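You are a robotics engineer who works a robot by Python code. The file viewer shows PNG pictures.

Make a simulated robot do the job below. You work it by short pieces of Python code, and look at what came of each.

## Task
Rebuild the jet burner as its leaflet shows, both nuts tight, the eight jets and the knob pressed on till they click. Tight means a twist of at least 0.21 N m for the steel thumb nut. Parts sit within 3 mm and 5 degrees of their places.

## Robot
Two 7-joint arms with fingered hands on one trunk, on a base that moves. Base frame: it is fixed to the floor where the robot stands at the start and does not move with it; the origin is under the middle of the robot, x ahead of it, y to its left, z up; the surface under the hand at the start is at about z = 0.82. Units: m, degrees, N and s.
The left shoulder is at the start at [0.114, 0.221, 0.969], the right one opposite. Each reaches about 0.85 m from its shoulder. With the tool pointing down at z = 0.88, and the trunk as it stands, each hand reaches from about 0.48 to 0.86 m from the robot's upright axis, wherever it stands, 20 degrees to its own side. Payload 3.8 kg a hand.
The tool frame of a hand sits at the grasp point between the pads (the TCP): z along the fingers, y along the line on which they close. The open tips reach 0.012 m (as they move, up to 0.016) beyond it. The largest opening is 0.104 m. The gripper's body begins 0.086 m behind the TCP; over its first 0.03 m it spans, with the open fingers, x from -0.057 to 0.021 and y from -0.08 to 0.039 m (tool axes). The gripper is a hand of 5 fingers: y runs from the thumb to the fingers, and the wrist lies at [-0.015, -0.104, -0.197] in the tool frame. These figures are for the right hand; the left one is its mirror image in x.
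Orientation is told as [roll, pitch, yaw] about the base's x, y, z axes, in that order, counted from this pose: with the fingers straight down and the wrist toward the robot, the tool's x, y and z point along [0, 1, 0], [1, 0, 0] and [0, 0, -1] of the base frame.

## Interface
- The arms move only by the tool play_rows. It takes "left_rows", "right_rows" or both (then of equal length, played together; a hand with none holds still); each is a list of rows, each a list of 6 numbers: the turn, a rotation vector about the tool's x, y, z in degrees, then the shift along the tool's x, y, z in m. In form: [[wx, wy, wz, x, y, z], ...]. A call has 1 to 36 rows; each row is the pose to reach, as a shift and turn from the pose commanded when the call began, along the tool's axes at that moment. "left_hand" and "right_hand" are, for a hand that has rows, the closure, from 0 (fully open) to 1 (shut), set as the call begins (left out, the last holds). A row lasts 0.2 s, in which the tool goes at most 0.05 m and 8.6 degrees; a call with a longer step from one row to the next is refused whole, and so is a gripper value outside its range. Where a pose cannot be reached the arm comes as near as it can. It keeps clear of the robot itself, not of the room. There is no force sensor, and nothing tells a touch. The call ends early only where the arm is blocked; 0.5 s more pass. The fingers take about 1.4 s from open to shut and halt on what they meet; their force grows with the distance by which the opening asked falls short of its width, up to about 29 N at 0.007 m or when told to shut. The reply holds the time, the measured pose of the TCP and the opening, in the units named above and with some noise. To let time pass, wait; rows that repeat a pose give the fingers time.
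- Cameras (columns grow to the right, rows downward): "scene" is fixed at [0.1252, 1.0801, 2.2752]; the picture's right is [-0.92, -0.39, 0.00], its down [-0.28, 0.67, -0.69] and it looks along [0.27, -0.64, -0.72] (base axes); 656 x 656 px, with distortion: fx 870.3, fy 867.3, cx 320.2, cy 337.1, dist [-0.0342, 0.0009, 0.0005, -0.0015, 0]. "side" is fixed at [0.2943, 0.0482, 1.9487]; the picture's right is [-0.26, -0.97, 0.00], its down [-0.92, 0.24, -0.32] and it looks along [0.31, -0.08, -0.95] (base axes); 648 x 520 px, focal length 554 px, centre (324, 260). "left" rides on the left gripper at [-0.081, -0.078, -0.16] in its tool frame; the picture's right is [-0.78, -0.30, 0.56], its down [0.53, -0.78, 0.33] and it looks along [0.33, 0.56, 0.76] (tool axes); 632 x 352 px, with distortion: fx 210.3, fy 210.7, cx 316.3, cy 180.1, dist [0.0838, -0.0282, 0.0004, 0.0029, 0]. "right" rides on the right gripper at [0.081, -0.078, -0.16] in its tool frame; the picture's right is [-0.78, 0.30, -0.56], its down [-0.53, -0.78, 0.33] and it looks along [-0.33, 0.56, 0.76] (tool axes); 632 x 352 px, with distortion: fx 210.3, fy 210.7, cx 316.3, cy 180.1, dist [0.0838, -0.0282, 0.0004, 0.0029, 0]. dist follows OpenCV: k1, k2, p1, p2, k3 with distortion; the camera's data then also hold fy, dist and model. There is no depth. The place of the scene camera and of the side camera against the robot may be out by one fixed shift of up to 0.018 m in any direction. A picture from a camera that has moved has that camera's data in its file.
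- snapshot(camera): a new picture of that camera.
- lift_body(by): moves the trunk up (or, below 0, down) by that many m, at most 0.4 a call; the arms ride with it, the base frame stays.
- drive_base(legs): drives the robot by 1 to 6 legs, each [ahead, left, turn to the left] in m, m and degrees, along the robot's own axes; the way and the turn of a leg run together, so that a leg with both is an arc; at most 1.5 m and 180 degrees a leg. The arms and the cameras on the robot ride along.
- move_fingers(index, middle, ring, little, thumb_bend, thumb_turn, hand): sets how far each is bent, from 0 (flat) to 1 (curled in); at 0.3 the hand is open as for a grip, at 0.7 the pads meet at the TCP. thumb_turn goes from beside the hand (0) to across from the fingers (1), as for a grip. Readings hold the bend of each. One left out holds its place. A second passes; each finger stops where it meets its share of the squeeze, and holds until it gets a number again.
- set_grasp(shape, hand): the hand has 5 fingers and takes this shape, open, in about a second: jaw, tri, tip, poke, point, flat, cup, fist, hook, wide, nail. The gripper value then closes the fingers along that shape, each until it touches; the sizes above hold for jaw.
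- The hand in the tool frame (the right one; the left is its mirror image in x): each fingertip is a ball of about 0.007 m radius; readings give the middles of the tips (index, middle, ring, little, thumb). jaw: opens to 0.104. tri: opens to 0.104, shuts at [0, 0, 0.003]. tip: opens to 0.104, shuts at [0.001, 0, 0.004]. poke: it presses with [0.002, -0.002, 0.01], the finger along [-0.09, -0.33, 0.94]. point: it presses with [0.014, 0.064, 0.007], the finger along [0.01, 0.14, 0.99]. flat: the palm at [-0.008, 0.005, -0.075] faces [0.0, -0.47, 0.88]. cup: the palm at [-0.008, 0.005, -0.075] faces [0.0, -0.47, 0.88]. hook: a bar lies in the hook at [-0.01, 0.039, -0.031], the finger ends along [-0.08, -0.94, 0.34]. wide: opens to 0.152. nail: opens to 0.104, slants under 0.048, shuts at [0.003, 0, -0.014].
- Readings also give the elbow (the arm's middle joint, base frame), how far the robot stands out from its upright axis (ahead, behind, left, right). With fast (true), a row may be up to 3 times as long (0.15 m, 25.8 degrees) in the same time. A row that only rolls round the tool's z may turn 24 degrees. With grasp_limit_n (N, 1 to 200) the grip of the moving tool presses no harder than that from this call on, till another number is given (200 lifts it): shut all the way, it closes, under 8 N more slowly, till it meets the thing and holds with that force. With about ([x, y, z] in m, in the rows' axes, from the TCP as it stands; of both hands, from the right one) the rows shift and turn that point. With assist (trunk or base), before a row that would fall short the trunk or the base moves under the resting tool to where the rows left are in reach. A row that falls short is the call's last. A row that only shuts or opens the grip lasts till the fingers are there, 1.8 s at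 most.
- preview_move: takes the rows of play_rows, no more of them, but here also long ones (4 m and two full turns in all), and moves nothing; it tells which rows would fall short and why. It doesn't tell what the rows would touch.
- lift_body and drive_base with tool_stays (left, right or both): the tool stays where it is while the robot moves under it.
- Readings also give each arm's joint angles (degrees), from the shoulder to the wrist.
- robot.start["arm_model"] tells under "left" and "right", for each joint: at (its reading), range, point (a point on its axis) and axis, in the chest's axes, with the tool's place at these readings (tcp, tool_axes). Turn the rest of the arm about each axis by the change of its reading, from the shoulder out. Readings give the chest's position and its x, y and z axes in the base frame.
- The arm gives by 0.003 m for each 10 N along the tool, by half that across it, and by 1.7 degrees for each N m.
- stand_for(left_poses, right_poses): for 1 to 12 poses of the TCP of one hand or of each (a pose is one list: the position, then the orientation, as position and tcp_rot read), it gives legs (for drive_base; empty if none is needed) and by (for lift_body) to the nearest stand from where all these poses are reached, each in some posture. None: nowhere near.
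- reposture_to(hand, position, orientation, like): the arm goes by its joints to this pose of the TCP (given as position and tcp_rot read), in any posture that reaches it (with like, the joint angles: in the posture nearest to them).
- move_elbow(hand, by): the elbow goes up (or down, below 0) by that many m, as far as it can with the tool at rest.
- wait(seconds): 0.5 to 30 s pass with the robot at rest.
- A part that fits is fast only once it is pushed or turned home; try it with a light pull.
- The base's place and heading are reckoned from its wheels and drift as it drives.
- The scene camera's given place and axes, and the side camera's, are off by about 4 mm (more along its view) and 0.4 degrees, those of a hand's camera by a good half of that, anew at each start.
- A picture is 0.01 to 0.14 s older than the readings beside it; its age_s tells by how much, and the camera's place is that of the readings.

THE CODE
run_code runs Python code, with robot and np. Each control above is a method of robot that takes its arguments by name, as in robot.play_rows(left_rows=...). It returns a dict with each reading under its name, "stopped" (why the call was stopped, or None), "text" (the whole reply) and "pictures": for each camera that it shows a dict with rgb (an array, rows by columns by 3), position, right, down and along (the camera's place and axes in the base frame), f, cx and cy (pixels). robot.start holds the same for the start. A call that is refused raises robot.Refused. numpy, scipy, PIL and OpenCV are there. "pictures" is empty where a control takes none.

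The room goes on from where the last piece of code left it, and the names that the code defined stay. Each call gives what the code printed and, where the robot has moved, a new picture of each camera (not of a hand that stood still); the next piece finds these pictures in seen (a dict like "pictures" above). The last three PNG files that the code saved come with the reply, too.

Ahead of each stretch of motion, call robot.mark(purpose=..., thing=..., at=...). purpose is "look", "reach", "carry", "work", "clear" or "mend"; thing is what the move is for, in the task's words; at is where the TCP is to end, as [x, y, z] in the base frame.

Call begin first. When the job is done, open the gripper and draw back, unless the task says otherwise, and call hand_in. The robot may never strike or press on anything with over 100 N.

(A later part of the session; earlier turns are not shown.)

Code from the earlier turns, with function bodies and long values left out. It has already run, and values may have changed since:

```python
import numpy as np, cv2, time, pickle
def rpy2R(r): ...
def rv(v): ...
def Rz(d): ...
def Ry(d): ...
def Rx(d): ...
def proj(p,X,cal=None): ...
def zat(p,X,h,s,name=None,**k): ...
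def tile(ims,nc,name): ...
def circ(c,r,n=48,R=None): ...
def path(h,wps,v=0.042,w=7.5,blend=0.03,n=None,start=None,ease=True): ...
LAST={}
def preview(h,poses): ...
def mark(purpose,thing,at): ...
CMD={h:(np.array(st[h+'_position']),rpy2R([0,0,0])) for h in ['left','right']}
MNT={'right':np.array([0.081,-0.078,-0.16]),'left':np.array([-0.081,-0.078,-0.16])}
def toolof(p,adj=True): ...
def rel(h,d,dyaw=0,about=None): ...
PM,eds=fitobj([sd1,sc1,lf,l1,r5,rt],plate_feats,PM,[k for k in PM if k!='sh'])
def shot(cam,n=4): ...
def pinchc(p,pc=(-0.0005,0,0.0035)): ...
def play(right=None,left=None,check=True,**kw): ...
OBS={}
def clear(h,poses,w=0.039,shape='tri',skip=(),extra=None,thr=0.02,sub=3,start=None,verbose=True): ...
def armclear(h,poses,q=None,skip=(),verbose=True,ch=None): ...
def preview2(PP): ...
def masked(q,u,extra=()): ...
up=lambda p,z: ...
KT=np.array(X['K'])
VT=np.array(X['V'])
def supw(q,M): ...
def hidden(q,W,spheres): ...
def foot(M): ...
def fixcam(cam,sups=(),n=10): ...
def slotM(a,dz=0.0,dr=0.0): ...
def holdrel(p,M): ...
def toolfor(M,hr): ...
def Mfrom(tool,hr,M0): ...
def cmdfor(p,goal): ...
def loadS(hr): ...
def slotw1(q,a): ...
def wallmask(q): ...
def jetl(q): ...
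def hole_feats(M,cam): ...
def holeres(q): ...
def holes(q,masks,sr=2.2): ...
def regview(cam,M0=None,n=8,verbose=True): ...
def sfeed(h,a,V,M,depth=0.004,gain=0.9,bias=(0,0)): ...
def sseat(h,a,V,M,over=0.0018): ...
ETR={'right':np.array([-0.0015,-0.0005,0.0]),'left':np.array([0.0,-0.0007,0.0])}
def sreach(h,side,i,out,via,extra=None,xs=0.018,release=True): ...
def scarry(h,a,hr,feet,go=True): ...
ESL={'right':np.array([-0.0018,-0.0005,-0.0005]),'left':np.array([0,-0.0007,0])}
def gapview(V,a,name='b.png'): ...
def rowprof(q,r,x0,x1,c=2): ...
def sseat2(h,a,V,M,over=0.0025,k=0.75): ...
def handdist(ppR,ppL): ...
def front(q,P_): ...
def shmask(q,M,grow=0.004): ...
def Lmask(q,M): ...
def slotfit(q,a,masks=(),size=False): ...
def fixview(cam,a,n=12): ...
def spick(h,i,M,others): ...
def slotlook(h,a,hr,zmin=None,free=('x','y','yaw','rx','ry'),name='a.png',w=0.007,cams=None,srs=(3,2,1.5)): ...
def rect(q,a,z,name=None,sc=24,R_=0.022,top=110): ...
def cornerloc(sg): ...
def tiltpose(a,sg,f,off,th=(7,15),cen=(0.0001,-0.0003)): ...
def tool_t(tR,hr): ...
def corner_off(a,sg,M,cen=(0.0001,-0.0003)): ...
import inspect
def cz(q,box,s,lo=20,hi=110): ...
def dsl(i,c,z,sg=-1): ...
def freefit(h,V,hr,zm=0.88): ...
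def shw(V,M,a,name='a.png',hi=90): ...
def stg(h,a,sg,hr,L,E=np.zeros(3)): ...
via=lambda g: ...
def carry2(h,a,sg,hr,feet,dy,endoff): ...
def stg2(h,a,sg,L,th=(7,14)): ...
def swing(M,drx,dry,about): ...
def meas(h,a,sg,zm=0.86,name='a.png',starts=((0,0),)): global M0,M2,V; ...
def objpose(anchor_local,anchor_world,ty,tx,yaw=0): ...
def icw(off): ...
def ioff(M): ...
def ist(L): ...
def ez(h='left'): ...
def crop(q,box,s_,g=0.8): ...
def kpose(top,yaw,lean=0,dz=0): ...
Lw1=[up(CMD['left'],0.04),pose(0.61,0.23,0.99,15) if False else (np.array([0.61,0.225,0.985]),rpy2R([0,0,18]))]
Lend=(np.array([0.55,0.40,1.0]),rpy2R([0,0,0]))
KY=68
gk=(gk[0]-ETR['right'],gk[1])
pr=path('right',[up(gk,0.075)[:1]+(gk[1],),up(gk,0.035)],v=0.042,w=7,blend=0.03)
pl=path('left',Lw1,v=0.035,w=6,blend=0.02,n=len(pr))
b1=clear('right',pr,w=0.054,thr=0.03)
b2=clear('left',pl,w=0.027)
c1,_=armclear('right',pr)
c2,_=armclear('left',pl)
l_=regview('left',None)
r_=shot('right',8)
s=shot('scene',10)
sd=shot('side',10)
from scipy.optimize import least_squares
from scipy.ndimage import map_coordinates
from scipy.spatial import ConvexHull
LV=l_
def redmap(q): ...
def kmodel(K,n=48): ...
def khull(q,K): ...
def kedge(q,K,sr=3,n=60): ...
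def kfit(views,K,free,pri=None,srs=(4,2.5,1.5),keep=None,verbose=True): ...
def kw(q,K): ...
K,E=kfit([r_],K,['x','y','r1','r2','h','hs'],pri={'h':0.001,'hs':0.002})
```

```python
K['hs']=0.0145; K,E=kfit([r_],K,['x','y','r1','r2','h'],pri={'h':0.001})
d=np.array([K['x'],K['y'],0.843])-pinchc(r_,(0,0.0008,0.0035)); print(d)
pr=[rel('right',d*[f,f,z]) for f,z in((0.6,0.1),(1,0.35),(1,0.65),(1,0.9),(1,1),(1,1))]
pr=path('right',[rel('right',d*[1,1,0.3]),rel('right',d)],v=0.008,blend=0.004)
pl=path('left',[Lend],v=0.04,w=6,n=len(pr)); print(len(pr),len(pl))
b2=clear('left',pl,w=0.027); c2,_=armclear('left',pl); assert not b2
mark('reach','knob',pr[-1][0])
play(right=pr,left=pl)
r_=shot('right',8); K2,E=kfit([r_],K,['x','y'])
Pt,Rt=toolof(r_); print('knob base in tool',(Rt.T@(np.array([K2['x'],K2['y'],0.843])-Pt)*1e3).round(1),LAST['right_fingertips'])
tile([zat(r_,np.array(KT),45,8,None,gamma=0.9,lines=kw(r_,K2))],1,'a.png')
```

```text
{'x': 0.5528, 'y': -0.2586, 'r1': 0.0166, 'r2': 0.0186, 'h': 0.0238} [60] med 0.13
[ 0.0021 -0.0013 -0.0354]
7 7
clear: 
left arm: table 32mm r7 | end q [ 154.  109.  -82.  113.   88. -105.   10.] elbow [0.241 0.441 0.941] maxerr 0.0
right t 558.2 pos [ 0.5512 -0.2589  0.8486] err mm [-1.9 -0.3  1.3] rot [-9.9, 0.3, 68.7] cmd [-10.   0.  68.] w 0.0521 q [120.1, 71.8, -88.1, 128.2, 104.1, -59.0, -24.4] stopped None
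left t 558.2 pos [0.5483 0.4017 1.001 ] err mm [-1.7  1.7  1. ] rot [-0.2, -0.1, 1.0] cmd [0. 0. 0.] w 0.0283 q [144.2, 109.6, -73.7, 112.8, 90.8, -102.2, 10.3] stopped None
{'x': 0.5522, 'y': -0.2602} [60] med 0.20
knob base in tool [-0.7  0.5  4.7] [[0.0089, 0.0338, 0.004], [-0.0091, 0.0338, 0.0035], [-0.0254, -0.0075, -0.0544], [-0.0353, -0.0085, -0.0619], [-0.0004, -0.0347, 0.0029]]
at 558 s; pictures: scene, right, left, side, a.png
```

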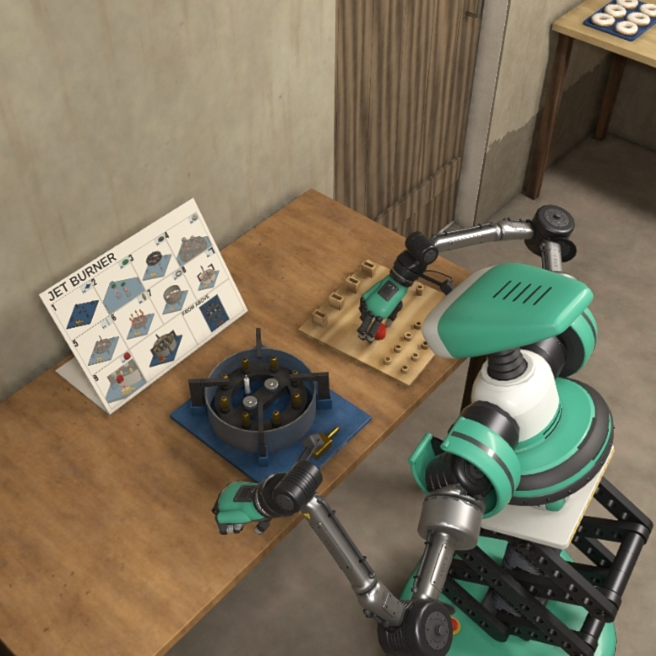

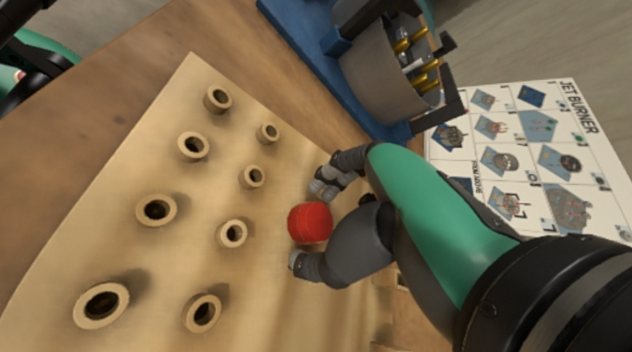

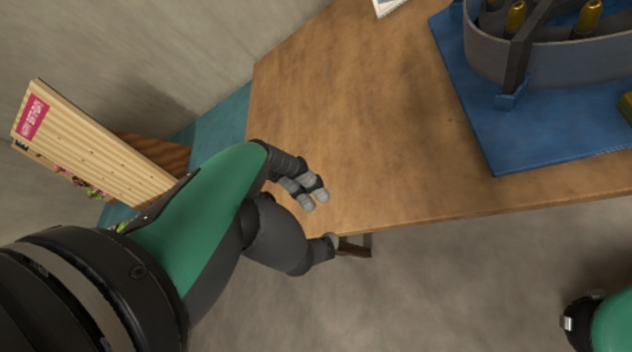

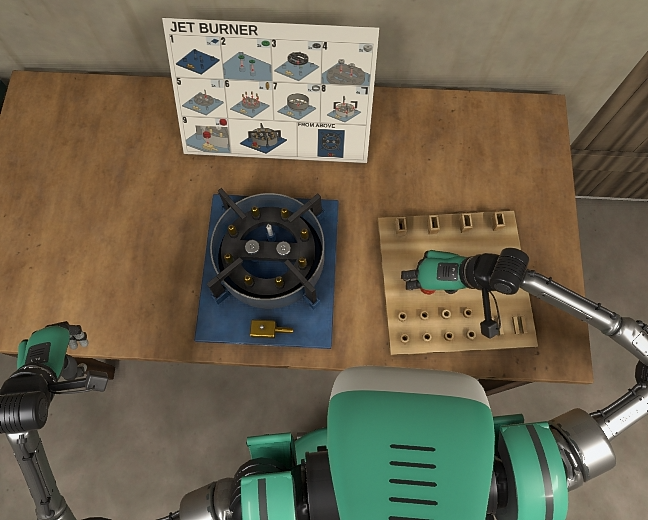

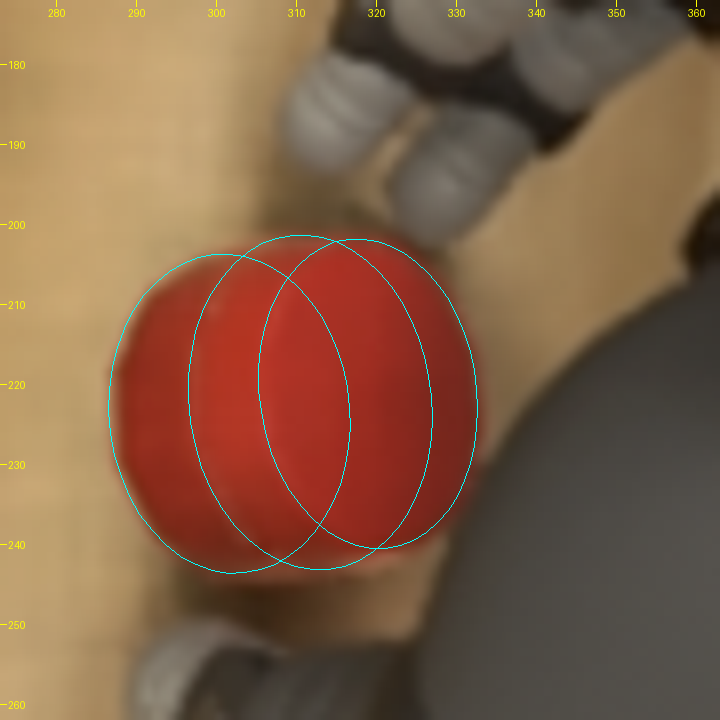

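```python
SV=regview('scene',None,n=14); SDV=regview('side',None,n=14); L2=regview('left',None)
print(SV['adj'].round(4),SDV['adj'].round(4))
Rp=Rz(PM['yaw']); Pc=np.array([PM['x'],PM['y'],0])
print('VT in plate',Rp.T@(np.array(VT)-Pc))
VM=dict(u=-0.1606,v=0.0,a=0.0165,b=0.025,z=0.852,r=0.0045,zt=0.8673,su=0.0,sv=0.0)
def vbox(M):
    c=[(M['u']+i*M['a'],M['v']+j*M['b']) for i,j in((-1,-1),(-1,1),(1,1),(1,-1),(-1,-1))]
    return [np.array([Pc+Rp@[x,y,z] for x,y in c]) for z in(M['z'],PM['z'])]
def vsp(M,z=None): return Pc+Rp@[M['u']+M['su'],M['v']+M['sv'],M['zt'] if z is None else z]
def vw(q,M): return [np.array(proj(q,b)) for b in vbox(M)]+[np.array(proj(q,circ(vsp(M,z),M['r']))) for z in(M['z'],M['zt'])]
c=vsp(VM,0.85)
tile([zat(q,c,r,s_,None,gamma=0.7,lines=vw(q,VM) if ln else None) for ln in(0,1) for q,r,s_ in((LV,45,5.5),(SV,20,12.4),(SDV,20,12.4))],3,'a.png')
```

```text
left adj [-1.9  1.3  0.3] [ 0.01 -0.01 -0.15] holes []
[-0.0004  0.0008  0.0011 -0.      0.      0.    ] [ 0.0003  0.0002 -0.0011 -0.     -0.     -0.    ]
VT in plate [-0.1607 -0.0002  0.8673]
at 558 s; pictures: a.png
```

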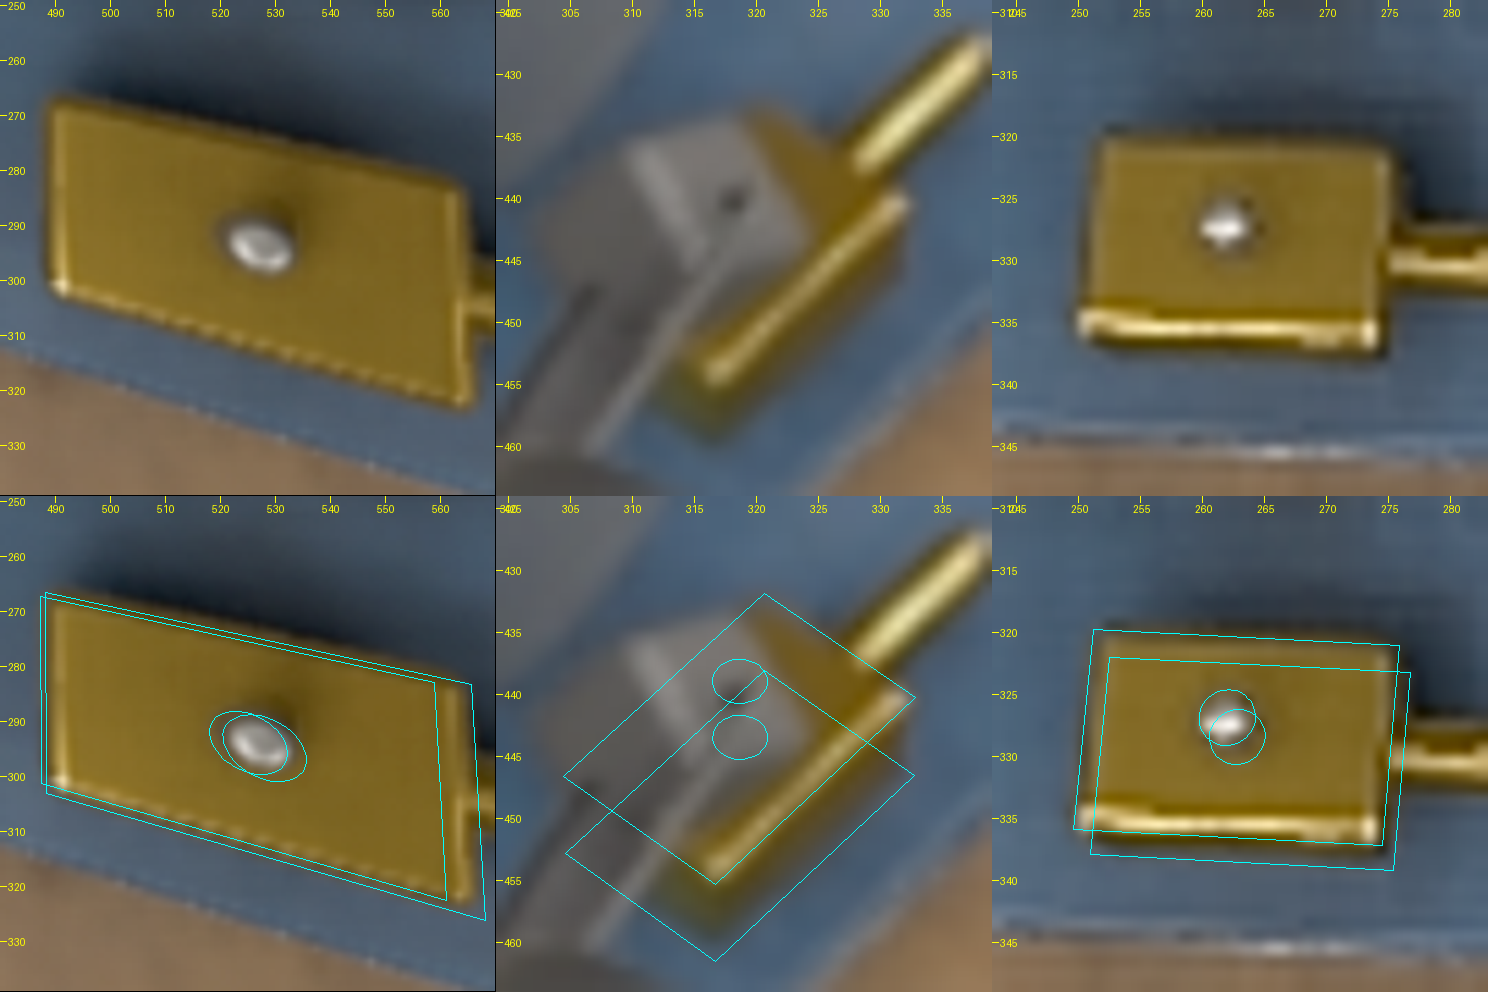

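```python
def yel(q):
    im=np.asarray(q['f32'],float); return im[:,:,0]+0.3*im[:,:,1]-1.3*im[:,:,2]
def vpts(M):
    P=[]
    for z in(M['z']-0.0007,PM['z']):
        for i,j in((-1,-1),(-1,1),(1,1),(1,-1)): P.append(Pc+Rp@[M['u']+i*M['a'],M['v']+j*M['b'],z])
    return np.array(P)
def vhull(q,M): u=np.array(proj(q,vpts(M))); return ConvexHull(u),u
def vedge(q,M,sr=2,n=80,masks=()):
    H,u=vhull(q,M); P=u[H.vertices]; P=np.vstack([P,P[:1]]); L=np.r_[0,np.cumsum(np.hypot(*np.diff(P,axis=0).T))]; t=np.linspace(0,L[-1],n,endpoint=False); pts=np.c_[np.interp(t,L,P[:,0]),np.interp(t,L,P[:,1])]
    Y=yel(q); out=[]
    for p_ in pts:
        if masked(q,p_,list(masks)) or np.min(np.hypot(*(P-p_).T))<1.5: continue
        j=np.argmax(H.equations[:,:2]@p_+H.equations[:,2]); nn=H.equations[j,:2]; s_=np.arange(-sr-0.7,sr+0.8,0.1); xy=p_+s_[:,None]*nn
        v=map_coordinates(Y,[xy[:,1],xy[:,0]],order=1); a_,b_=v[:6].mean(),v[-6:].mean()
        if a_<25 or b_>8: continue
        mid=(min(a_,80)+b_)/2; k=np.where(v>mid)[0][-1]; out.append(p_+s_[k]*nn)
    return np.array(out)
for q in(LV,SDV):
    M=dict(VM,a=0.0157,b=0.0245)
    for it in range(3):
        e=vedge(q,M,2.5 if it==0 else 2); fr=['u','v','a','b']
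        def res(v):
            m=dict(M); m.update(zip(fr,v)); H,_=vhull(q,m); return (e@H.equations[:,:2].T+H.equations[:,2]).max(1)
        r=least_squares(res,[M[k] for k in fr],x_scale=0.001,loss='cauchy',f_scale=0.3); M.update(zip(fr,r.x))
    print(q['cam'],{k:round(M[k],4) for k in fr},len(e),np.median(np.abs(r.fun)).round(2))
    if q is LV: VM=dict(M)
tile([zat(LV,vsp(VM),14,20,None,gamma=1,lines=vw(LV,dict(VM,r=0.004)) if ln else None) for ln in(0,1)],2,'a.png'); print(vsp(VM))
```

```text
left {'u': np.float64(-0.1597), 'v': np.float64(0.0003), 'a': np.float64(0.0166), 'b': np.float64(0.0246)} 69 0.05
side {'u': np.float64(-0.1584), 'v': np.float64(0.0019), 'a': np.float64(0.0157), 'b': np.float64(0.024)} 58 0.04
[0.5484 0.0962 0.8673]
at 558 s; pictures: a.png
```

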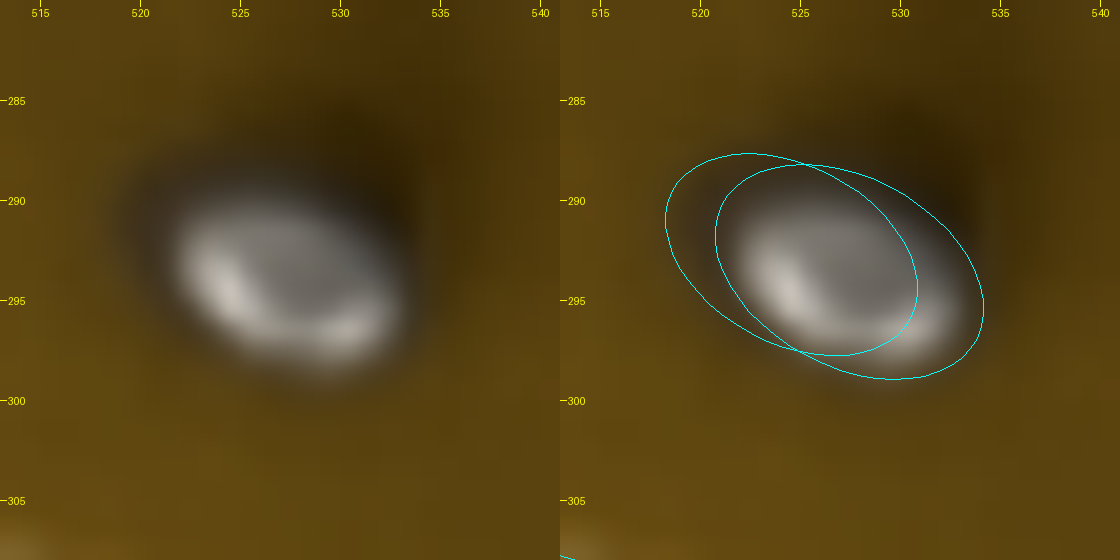

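```python
VM['r']=0.004; SP=vsp(VM)
p0=r_; Pt0,Rt0=toolof(p0)
mark('reach','knob',CMD['right'][0])
play(right=[CMD['right']],rh=0.77,grasp_limit_n=20,quiet=True); print(LAST['right_width'],LAST['right_fingertips'],LAST['right_bend'])
p1=shot('right',6); K3,_=kfit([p1],K2,['x','y']); Pt,Rt=toolof(p1); HK=(Rt.T@(np.array([K3['x'],K3['y'],0.832])-Pt),Rt.T@np.eye(3)); print((HK[0]*1e3).round(1))
assert 0.030<LAST['right_width']<0.038
mark('carry','knob',SP+[0,0,0.0])
play(right=[rel('right',(0,0,z)) for z in(0.004,0.013,0.027,0.04)],quiet=True); print(LAST['right_width'],LAST['right_fingertips'])
def kheld(tool,K=K3): return dict(K,x=(tool[0]+tool[1]@HK[0])[0],y=(tool[0]+tool[1]@HK[0])[1],z=(tool[0]+tool[1]@HK[0])[2],R=tool[1]@HK[1])
p2=shot('right',6); s=shot('scene',8)
tile([zat(q,np.array(KT)+[0,0,z],r,s_,None,gamma=0.9,lines=kw(q,kheld(toolof(t_)))) for q,t_,z,r,s_ in((p1,p1,-0.01,40,7),(p2,p2,0.03,40,7),(s,p2,0.02,25,11))],3,'a.png')
```

```text
0.0311 [[0.009, 0.022, 0.0044], [-0.0088, 0.0219, 0.0028], [-0.0247, -0.0074, -0.0601], [-0.0365, -0.0083, -0.067], [-0.0003, -0.0223, 0.0024]] [0.59, 0.59, 0.99, 1.0, 0.58, 1.0]
{'x': 0.5535, 'y': -0.2577} [51] med 0.26
[ 0.8  3.4 15.5]
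0.0302 [[0.009, 0.022, 0.0044], [-0.0088, 0.0219, 0.0028], [-0.0256, -0.0048, -0.0651], [-0.0371, -0.0055, -0.0703], [-0.0003, -0.0223, 0.0024]]
at 561 s; pictures: scene, right, side, a.png
```

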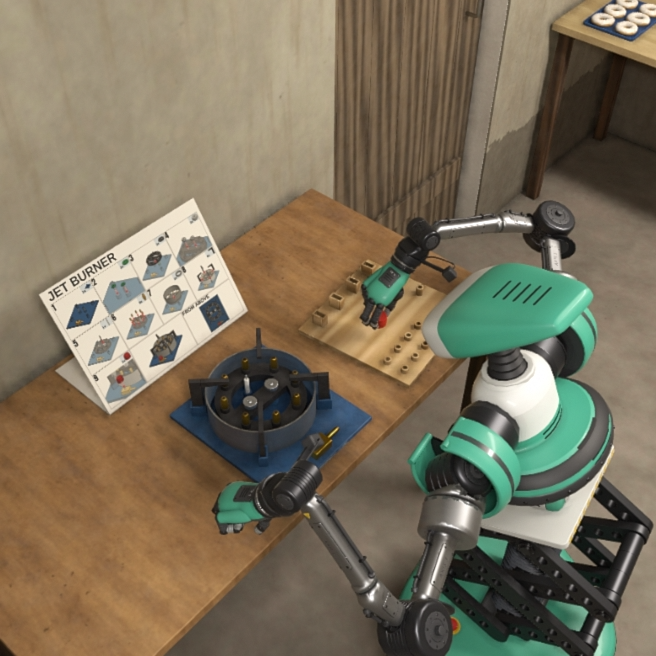

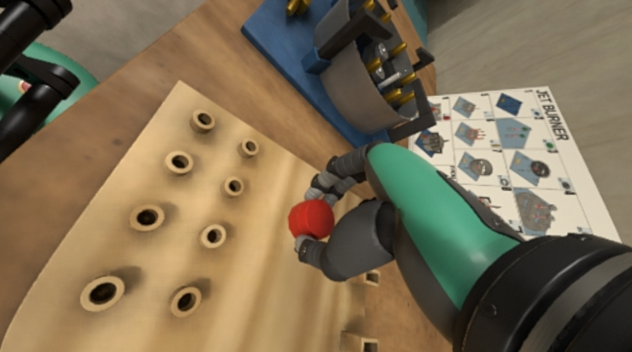

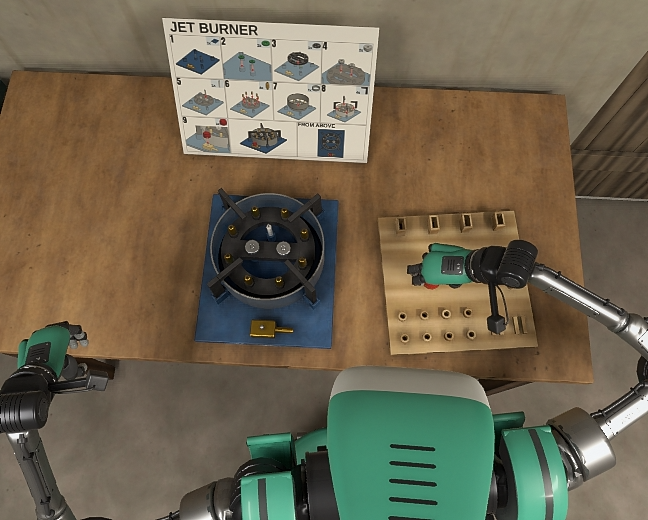

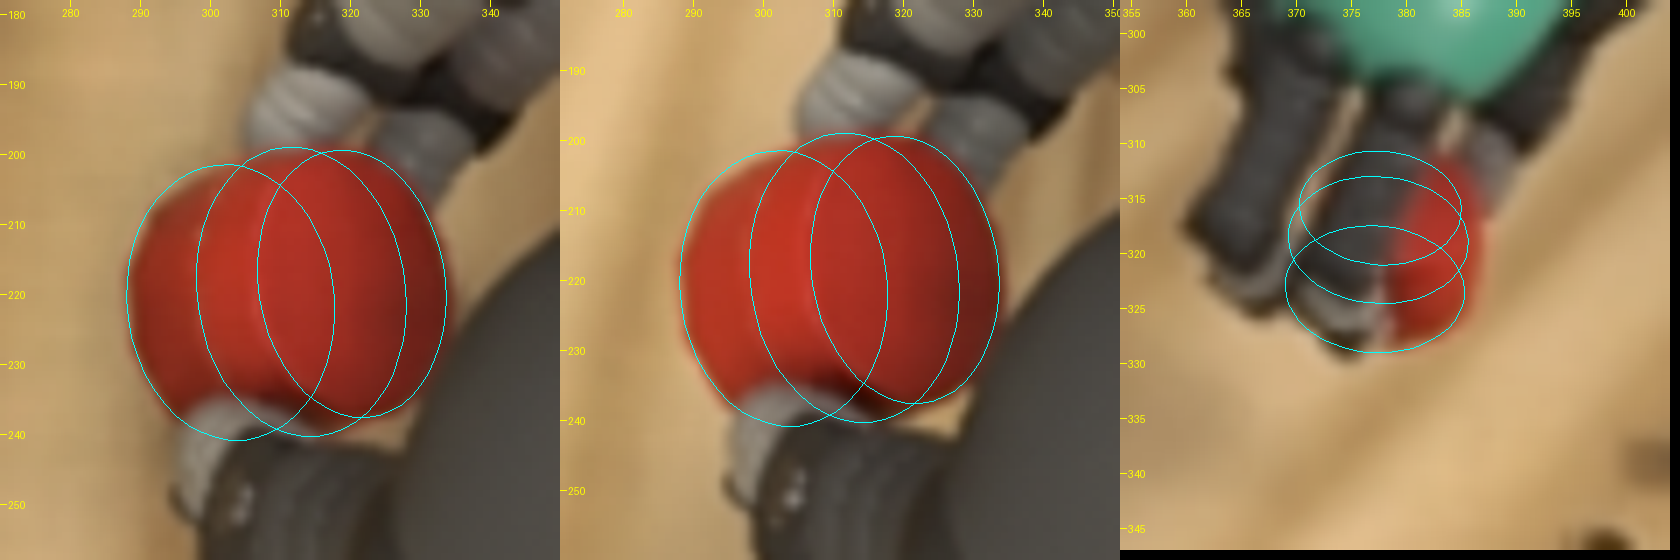

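```python
def keepR(q,e,co):
    if q['cam']!='right': return np.ones(len(e),bool)
    return ~((e[:,1]>229)&(e[:,0]>294)&(e[:,0]<323))
K3,E=kfit([p1],K3,['x','y'],keep=keepR); Pt,Rt=toolof(p1); HK=(Rt.T@(np.array([K3['x'],K3['y'],0.832])-Pt),Rt.T); print((HK[0]*1e3).round(1))
Kh,E=kfit([p2],kheld(toolof(p2)),['x','y'],keep=keepR); Pt,Rt=toolof(p2); print((Rt.T@(np.array([Kh['x'],Kh['y'],Kh['z']])-Pt)*1e3).round(1))
Rk=rpy2R([0,0,KY])@Ry(-10)
def ktool(base,dyaw=0): R=Rz(dyaw)@Rk; return (np.array(base)-R@HK[0],R)
gv=ktool(SP+[0,0,0.034]); gv=(gv[0]-ESL['right'],gv[1])
pr=path('right',[(np.array([0.53,-0.17,0.955]),Rk),(np.array([0.515,-0.05,0.975]),Rk),(np.array([0.535,0.075,0.965]),Rk),gv],v=0.042,w=7,blend=0.035)
kl=np.array([[*(HK[0]+HK[1]@(r*np.array([np.cos(t),np.sin(t),0])+[0,0,z])),0.003] for r,z in((0.016,0.003),(0.016,0.02)) for t in np.linspace(0,6.28,12)])
pl=path('left',[(np.array([0.55,0.48,1.02]),rpy2R([0,0,-12]))],v=0.04,w=6,n=len(pr)); print(len(pr),len(pl),preview('left',pl)[:25],preview('right',pr)[:25])
OBS.pop('K',None)
b1=clear('right',pr,w=0.031,extra=kl,thr=0.035); c1,_=armclear('right',pr); c2,_=armclear('left',pl); print([r[0].round(3) for r in pr])
```

```text
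{'x': 0.5535, 'y': -0.2578} [47] med 0.24
[ 0.8  3.3 15.5]
{'x': 0.554, 'y': -0.2557} [47] med 0.24
[ 0.8  3.4 15.5]
12 12 every row is in reach
lef every row is in reach
rig
clear: shield 26mm row12 load
right arm: table 108mm r1 | end q [139.   5. -91. 100.  95. -55.  22.] elbow [ 0.438 -0.321  1.119] maxerr 0.0
left arm: table 40mm r1 | end q [ 145.  104.  -71.   90.   93. -107.  -16.] elbow [0.253 0.443 0.965] maxerr 0.0
[array([ 0.55 , -0.248,  0.896]), array([ 0.544, -0.224,  0.914]), array([ 0.536, -0.192,  0.938]), array([ 0.529, -0.156,  0.956]), array([ 0.523, -0.117,  0.964]), array([ 0.518, -0.077,  0.97 ]), array([ 0.518, -0.036,  0.973]), array([0.524, 0.004, 0.971]), array([0.53 , 0.044, 0.967]), array([0.539, 0.079, 0.949]), array([0.545, 0.091, 0.926]), array([0.547, 0.094, 0.917])]
at 561 s; pictures: scene, side
```

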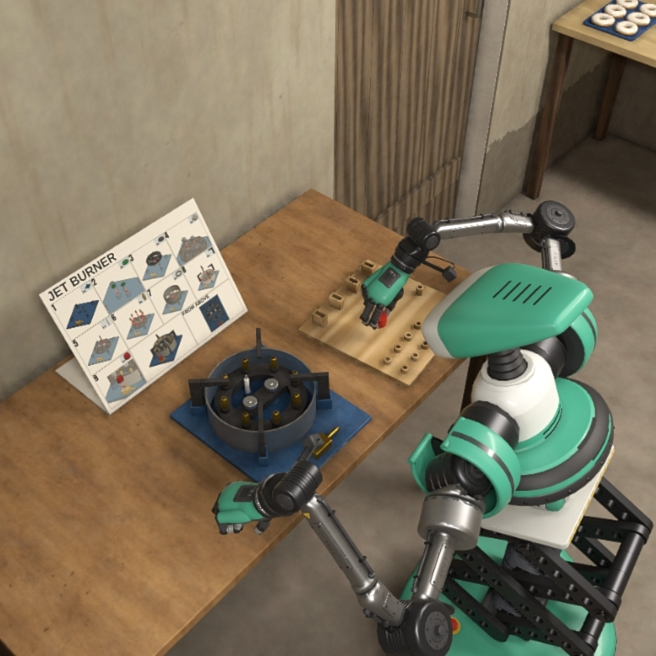

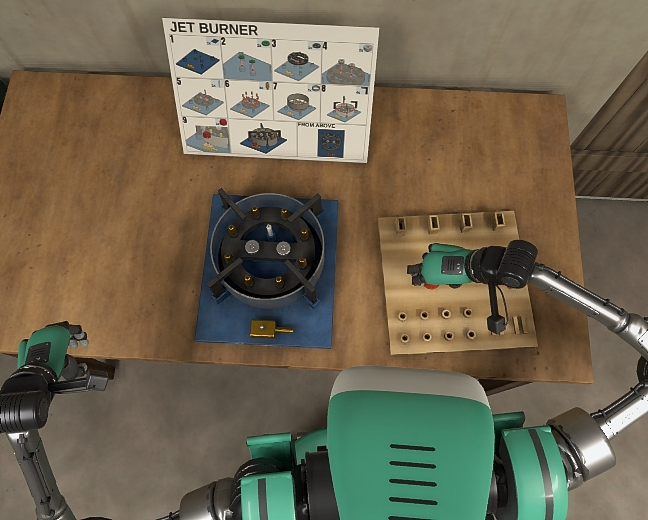

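```python
mark('carry','knob',ktool(SP-[0,0,0.014])[0])
play(right=pr,left=pl)
p=shot('right',8); s=shot('scene',12); sd=shot('side',12); l_=shot('left',8); s['adj']=SV['adj'].copy(); sd['adj']=SDV['adj'].copy()
Kh=kheld(toolof(p)); c=SP+[0,0,0.015]
tile([zat(q,c,r,s_,None,gamma=0.7,lines=(vw(q,VM)+kw(q,Kh)) if ln else None) for ln in(0,1) for q,r,s_ in((p,45,5.5),(s,24,10.3),(l_,30,8.25))],3,'a.png')
```

```text
right t 563.9 pos [0.546  0.0954 0.9179] err mm [-1.1  1.1  0.7] rot [-10.2, 0.1, 68.6] cmd [-10.   0.  68.] w 0.0301 q [140.1, 4.4, -91.2, 100.0, 96.3, -54.4, 22.1] stopped None
left t 563.9 pos [0.5488 0.4791 1.0206] err mm [-1.2 -0.9  0.6] rot [-0.2, 0.1, -11.3] cmd [  0.   0. -12.] w 0.0283 q [144.1, 104.0, -70.2, 90.3, 92.9, -106.9, -15.3] stopped None
at 564 s; pictures: scene, right, left, side, a.png
```

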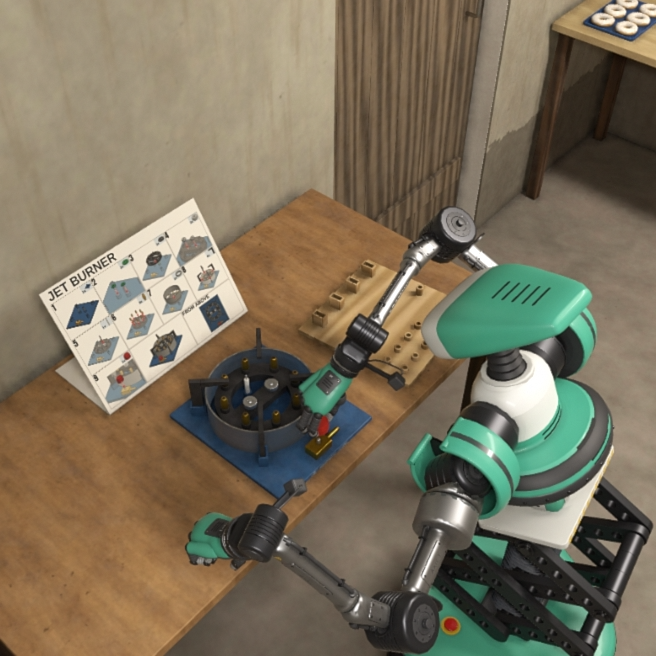

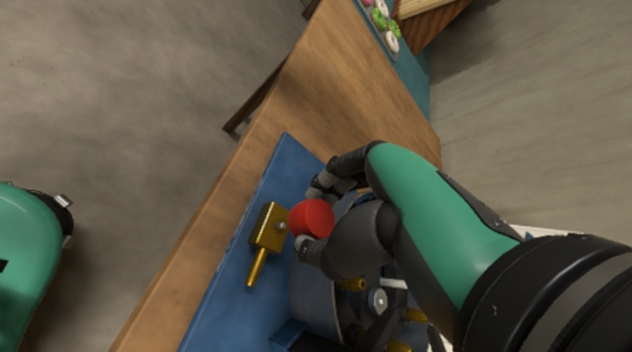

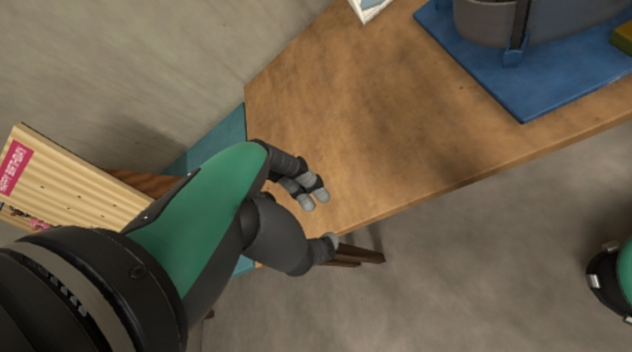

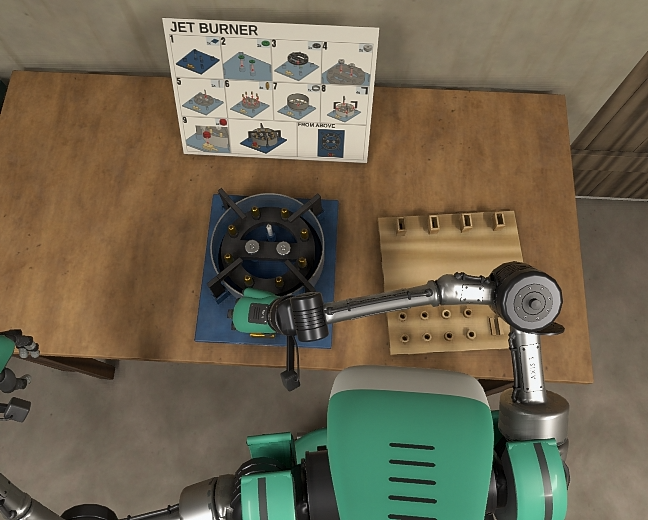

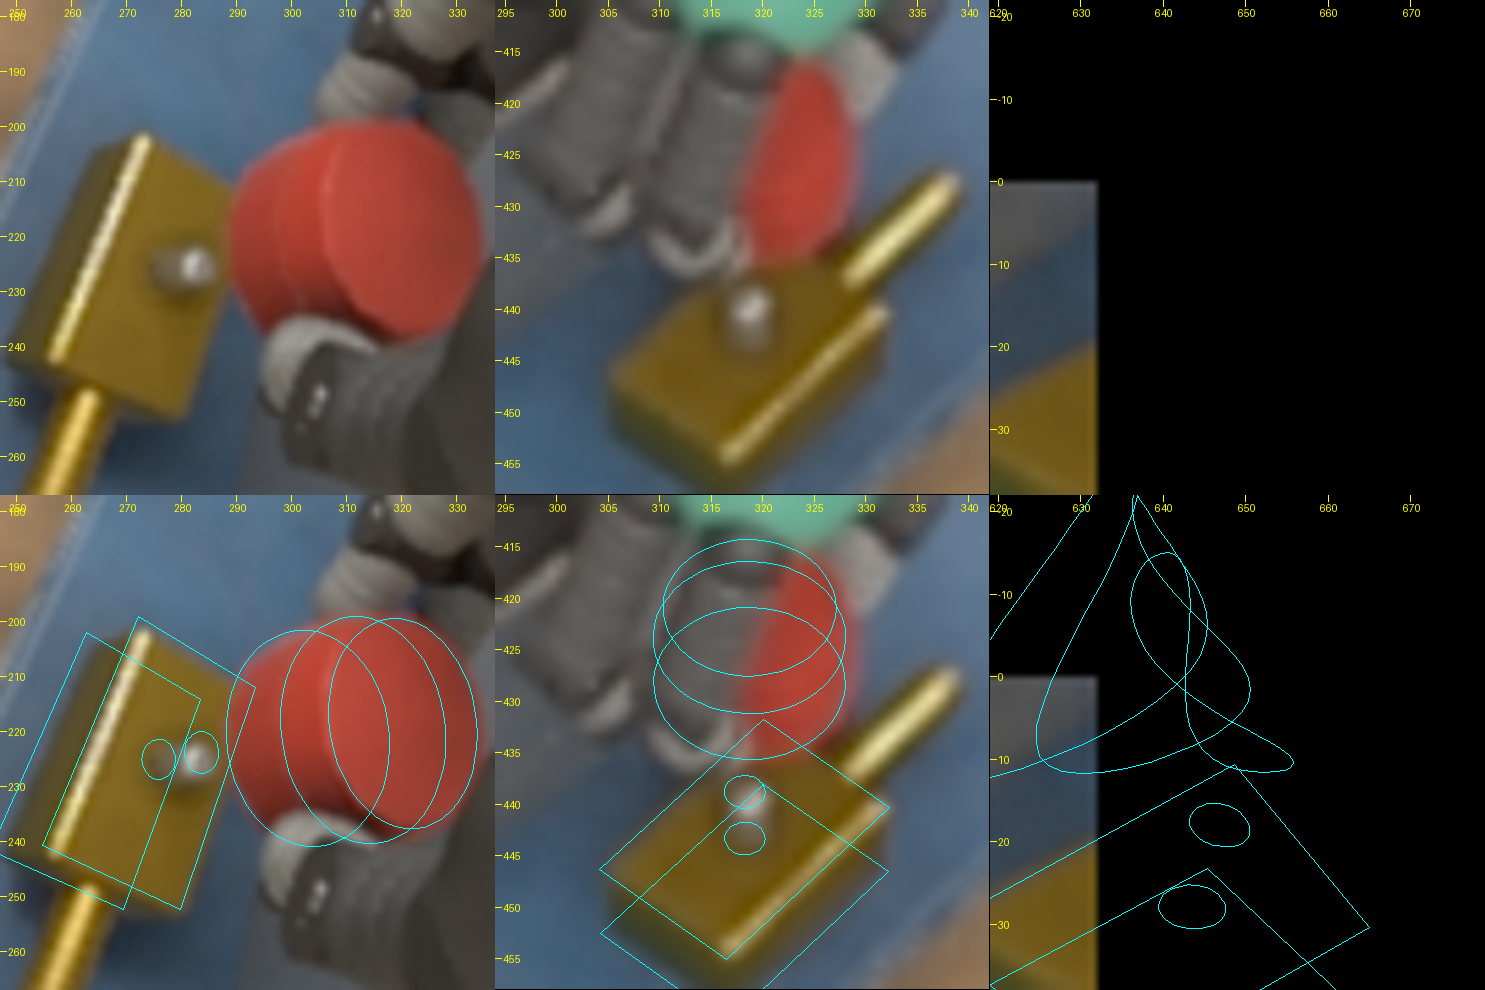

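```python
def sphull(q,c,zt,r=0.004,ch=0.0012):
    W=np.vstack([circ(np.array([c[0],c[1],z]),rr,32) for z,rr in((VM['z'],r),(zt-ch,r),(zt,r-ch))]); u=np.array(proj(q,W)); return ConvexHull(u),u
def spfit(q,c,zt,fr=('x','y'),it=3,verbose=True):
    """the grey pin against the brass: edges of the yellowness"""
    im=np.asarray(q['f32'],float); Y=(im[:,:,0]-im[:,:,2])/(im[:,:,0]+im[:,:,2]+10); v=dict(x=c[0],y=c[1],zt=zt,r=0.004)
    for _ in range(it):
        H,u=sphull(q,(v['x'],v['y']),v['zt'],v['r']); P=u[H.vertices]; P=np.vstack([P,P[:1]]); L=np.r_[0,np.cumsum(np.hypot(*np.diff(P,axis=0).T))]; t=np.linspace(0,L[-1],40,endpoint=False); E=[]
        for p_ in np.c_[np.interp(t,L,P[:,0]),np.interp(t,L,P[:,1])]:
            nn=H.equations[np.argmax(H.equations[:,:2]@p_+H.equations[:,2]),:2]; sr=2.4 if q['cam'] in MNT else 1.8; s_=np.arange(-sr,sr+.01,0.1); xy=p_+s_[:,None]*nn; y=map_coordinates(Y,[xy[:,1],xy[:,0]],order=1)
            rr=map_coordinates(redmap(q),[xy[:,1],xy[:,0]],order=1)
            if y[-4:].mean()-y[:4].mean()<0.12 or rr.max()>0.2: continue
            k=np.where(y<(y[-4:].mean()+y[:4].mean())/2)[0][-1]; E.append(p_+s_[k]*nn)
        E=np.array(E); f=list(fr)+['r']
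        def res(w):
            m=dict(v); m.update(zip(f,w)); H,_=sphull(q,(m['x'],m['y']),m['zt'],m['r']); return np.r_[(E@H.equations[:,:2].T+H.equations[:,2]).max(1),(m['r']-0.004)*300]
        r=least_squares(res,[v[k] for k in f],x_scale=0.001,loss='cauchy',f_scale=0.3); v.update(zip(f,r.x))
    if verbose: print(q['cam'],'pin',{k:round(float(v[k]),4) for k in v},len(E),np.median(np.abs(r.fun)).round(2))
    return v
def vfit(q,fr=('u','v'),M=None,masks=()):
    M=dict(M or VM)
    for it in range(3):
        e=vedge(q,M,2.5 if it==0 else 1.8,masks=masks); rm=map_coordinates(redmap(q),[e[:,1],e[:,0]],order=1); e=e[rm<0.2]
        def res(v):
            m=dict(M); m.update(zip(fr,v)); H,_=vhull(q,m); return (e@H.equations[:,:2].T+H.equations[:,2]).max(1)
        r=least_squares(res,[M[k] for k in fr],x_scale=0.001,loss='cauchy',f_scale=0.3); M.update(zip(fr,r.x))
    print(q['cam'],'block',{k:round(float(M[k]),4) for k in fr},vsp(M).round(4),len(e),np.median(np.abs(r.fun)).round(2)); return M
vr=spfit(p,SP,0.8673); vr2=spfit(p,SP,0.8673,fr=('x','y','zt')); vs=spfit(s,SP,0.8673); vs2=spfit(s,SP,0.8673,fr=('x','y','zt'))
Mr=vfit(p,('u','v','a','b')); Ms=vfit(s,('u','v','a','b'))
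Kr,E=kfit([p],Kh,['x','y'],keep=keepR); print('held',Kh['x'],Kh['y'],Kh['z'])
Kr2,E=kfit([p],Kh,['x','y','r1','r2'],keep=keepR)
keepS=lambda q,e,co: e[:,0]>325.5
Ks,E=kfit([s],Kh,['x','y'],keep=keepS,srs=(2,1.5),pri={'x':0.002,'y':0.002}); print(E[0].round(1))
for nm,q,k_,v_ in(('right',p,Kr,vr2),('scene',s,Ks,vs2)):
    cp=np.array(q['position']); d=(SP-cp)[:2]; d/=np.linalg.norm(d); n_=np.array([-d[1],d[0]]); e=np.array([k_['x']-v_['x'],k_['y']-v_['y']])*1e3
    print(nm,'along',d.round(2),(e@d).round(1),'lateral',n_.round(2),(e@n_).round(1))
tile([zat(p,SP+[0,0,0.025],35,12,None,gamma=0.8,lines=kw(p,Kr)+[sphull(p,(vr2['x'],vr2['y']),vr2['zt'])[1]]),zat(s,SP+[0,0,0.025],20,21,None,gamma=0.8,lines=kw(s,Ks)+[sphull(s,(vs2['x'],vs2['y']),vs2['zt'])[1]])],2,'a.png')
```

```text
right pin {'x': 0.5504, 'y': 0.0958, 'zt': 0.8673, 'r': 0.004} 32 0.14
right pin {'x': 0.5506, 'y': 0.0958, 'zt': 0.8627, 'r': 0.0041} 35 0.08
scene pin {'x': 0.5497, 'y': 0.0931, 'zt': 0.8673, 'r': 0.0042} 30 0.07
scene pin {'x': 0.5498, 'y': 0.0929, 'zt': 0.8615, 'r': 0.0043} 38 0.09
right block {'u': -0.1584, 'v': 0.0004, 'a': 0.0159, 'b': 0.0236} [0.5496 0.0958 0.8673] 54 0.03
scene block {'u': -0.1574, 'v': -0.0017, 'a': 0.0153, 'b': 0.0236} [0.5499 0.0935 0.8673] 45 0.04
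{'x': 0.5474, 'y': 0.0962} [47] med 0.32
held 0.5473750873192742 0.09589858129612265 0.902483308100326
{'x': 0.5472, 'y': 0.0961, 'r1': 0.0172, 'r2': 0.0186} [48] med 0.24
{'x': 0.5473, 'y': 0.0942} [17] med 0.06
[[326.2 416.8]
 [326.7 417.8]
 [327.3 418.7]
 [327.5 419.7]
 [327.8 420.8]
 [328.3 421.8]
 [328.4 422.8]
 [328.6 423.9]
 [328.6 425. ]
 [328.4 426.1]
 [328.4 427.2]
 [328.3 428.2]
 [328.1 429.3]
 [327.5 430.2]
 [327.2 431.3]
 [326.5 432.1]
 [325.6 432.7]]
right along [0.97 0.25] -3.0 lateral [-0.25  0.97] 1.2
scene along [ 0.4  -0.92] -2.1 lateral [0.92 0.4 ] -1.7
at 564 s; pictures: a.png
```

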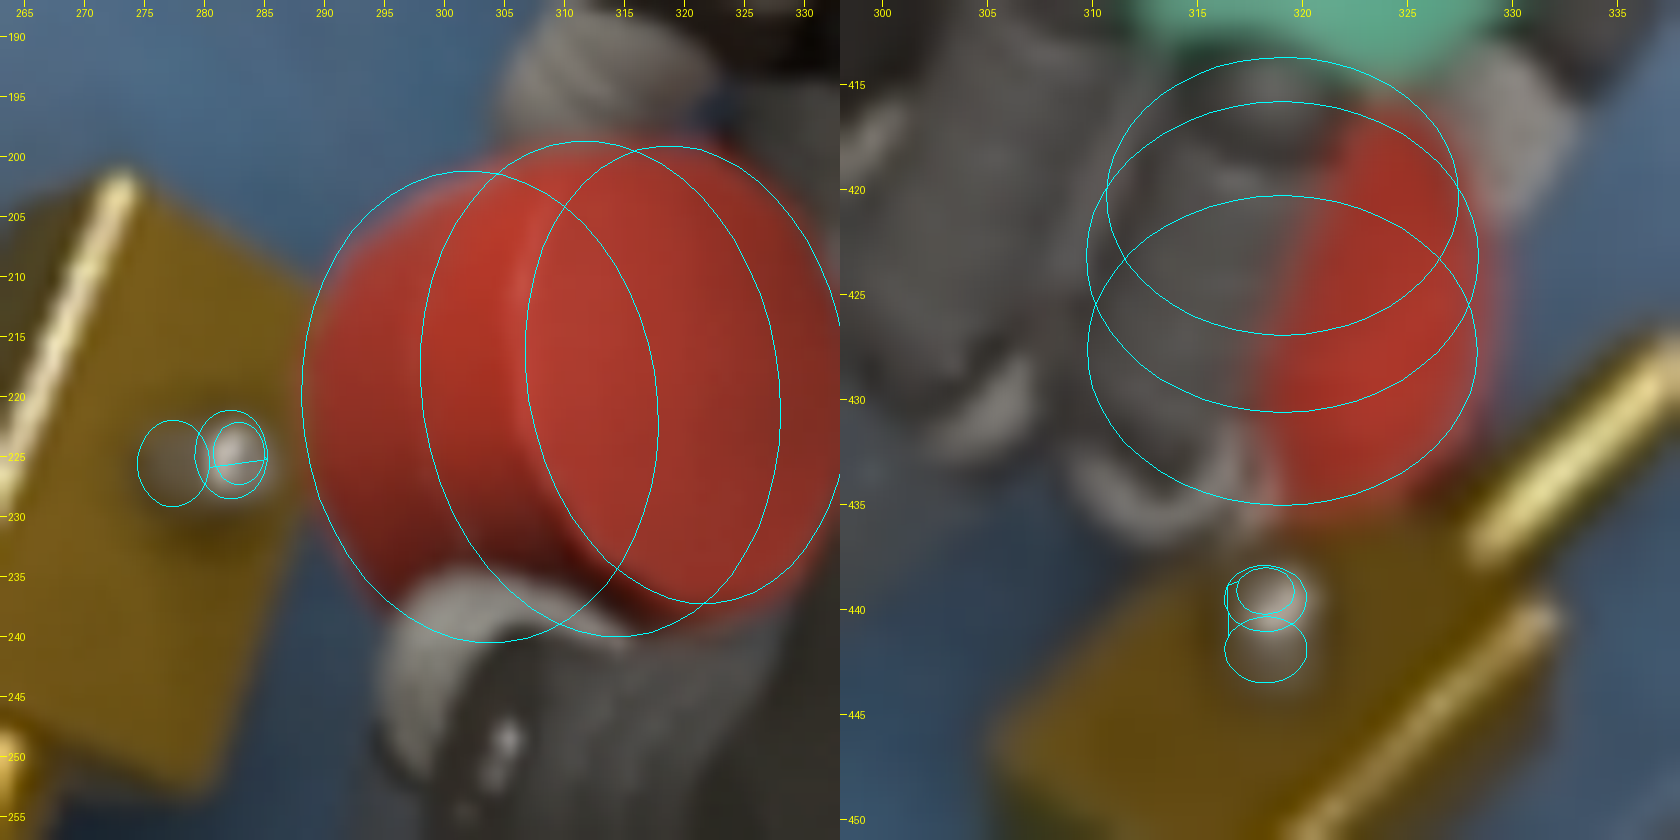

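```python
def kedge2(q,K,sr=3,n=70):
    H,u=khull(q,K); P=u[H.vertices]; P=np.vstack([P,P[:1]]); L=np.r_[0,np.cumsum(np.hypot(*np.diff(P,axis=0).T))]; t=np.linspace(0,L[-1],n,endpoint=False)
    im=np.asarray(q['f32'],float); C=im[:,:,0]-1.35*im[:,:,1]+0.35*im[:,:,2]; out=[]
    for p_ in np.c_[np.interp(t,L,P[:,0]),np.interp(t,L,P[:,1])]:
        nn=H.equations[np.argmax(H.equations[:,:2]@p_+H.equations[:,2]),:2]; s_=np.arange(-3.2,3.21,0.1); xy=p_+s_[:,None]*nn; v=map_coordinates(C,[xy[:,1],xy[:,0]],order=1); a_,b_=v[:5].mean(),v[-5:].mean()
        if a_<30 or b_>0.4*a_: continue
        k=np.where(v>(a_+b_)/2)[0][-1]; out.append(p_+(s_[k]+0.05)*nn)
    return np.array(out),None
kedge1=kedge; kedge=kedge2
Ka,E=kfit([p0],K2,['x','y','r1','r2']); Pt,Rt=toolof(p0); print('open',(Rt.T@(np.array([Ka['x'],Ka['y'],0.832])-Pt)*1e3).round(1))
for q,Ki in((p1,K3),(p2,kheld(toolof(p2))),(p,Kh)):
    Ki=dict(Ki,r1=Ka['r1'],r2=Ka['r2']); Kc,E=kfit([q],Ki,['x','y'],keep=keepR); Pt,Rt=toolof(q); print('   in tool',(Rt.T@(np.array([Kc['x'],Kc['y'],Kc['z']])-Pt)*1e3).round(1))
    e=E[0]; R0_=Ki.get('R',np.eye(3)); ax=Rz(KY)@[0,1,0]; ay=Rz(KY)@[1,0,0]
    def res(v):
        R=rv(ax*v[2]+ay*v[3])@R0_; c=np.array([v[0],v[1],Kc['z']])+R0_@[0,0,0.012]-R@[0,0,0.012]; H,_=khull(q,dict(Kc,x=c[0],y=c[1],z=c[2],R=R)); return np.r_[(e@H.equations[:,:2].T+H.equations[:,2]).max(1),v[2]*1.5,v[3]*1.5]
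    r=least_squares(res,[Kc['x'],Kc['y'],0,0],x_scale=[.001,.001,.02,.02],loss='cauchy',f_scale=0.4); print('   tilt',np.degrees(r.x[2:]).round(1),r.x[:2].round(4),np.median(np.abs(r.fun)).round(2))
Kr=Kc
Ks,Es=kfit([s],dict(Kh,r1=Ka['r1'],r2=Ka['r2']),['x','y'],keep=keepS,srs=(2,1.5),pri={'x':0.002,'y':0.002})
for nm,q,k_,v_ in(('right',p,Kr,vr2),('scene',s,Ks,vs2)):
    cp=np.array(q['position']); d=(SP-cp)[:2]; d/=np.linalg.norm(d); n_=np.array([-d[1],d[0]]); e_=np.array([k_['x']-v_['x'],k_['y']-v_['y']])*1e3
    print(nm,'lateral',n_.round(2),(e_@n_).round(1))
tile([zat(p,SP+[0,0,0.045],30,14,None,gamma=0.8,lines=kw(p,Kr)+[E[0]]),zat(p,SP+[0,0,0.045],30,14,None,gamma=0.8)],2,'a.png')
```

```text
{'x': 0.552, 'y': -0.2602, 'r1': 0.0168, 'r2': 0.0181} [70] med 0.10
open [ 1.3  0.5 15.5]
{'x': 0.5532, 'y': -0.2576} [55] med 0.15
   in tool [ 1.2  3.4 15.5]
   tilt [ 0.7 -3.4] [ 0.5531 -0.2578] 0.15
{'x': 0.5535, 'y': -0.2556} [54] med 0.15
   in tool [ 1.3  3.3 15.4]
   tilt [ 1.  -3.9] [ 0.5535 -0.2557] 0.13
{'x': 0.5472, 'y': 0.0963} [56] med 0.33
   in tool [ 1.2  3.7 15.5]
   tilt [-2.  -3.5] [0.547  0.0963] 0.25
{'x': 0.5469, 'y': 0.0947} [20] med 0.11
right lateral [-0.25  0.97] 1.4
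scene lateral [0.92 0.4 ] -1.9
at 564 s; pictures: a.png
```

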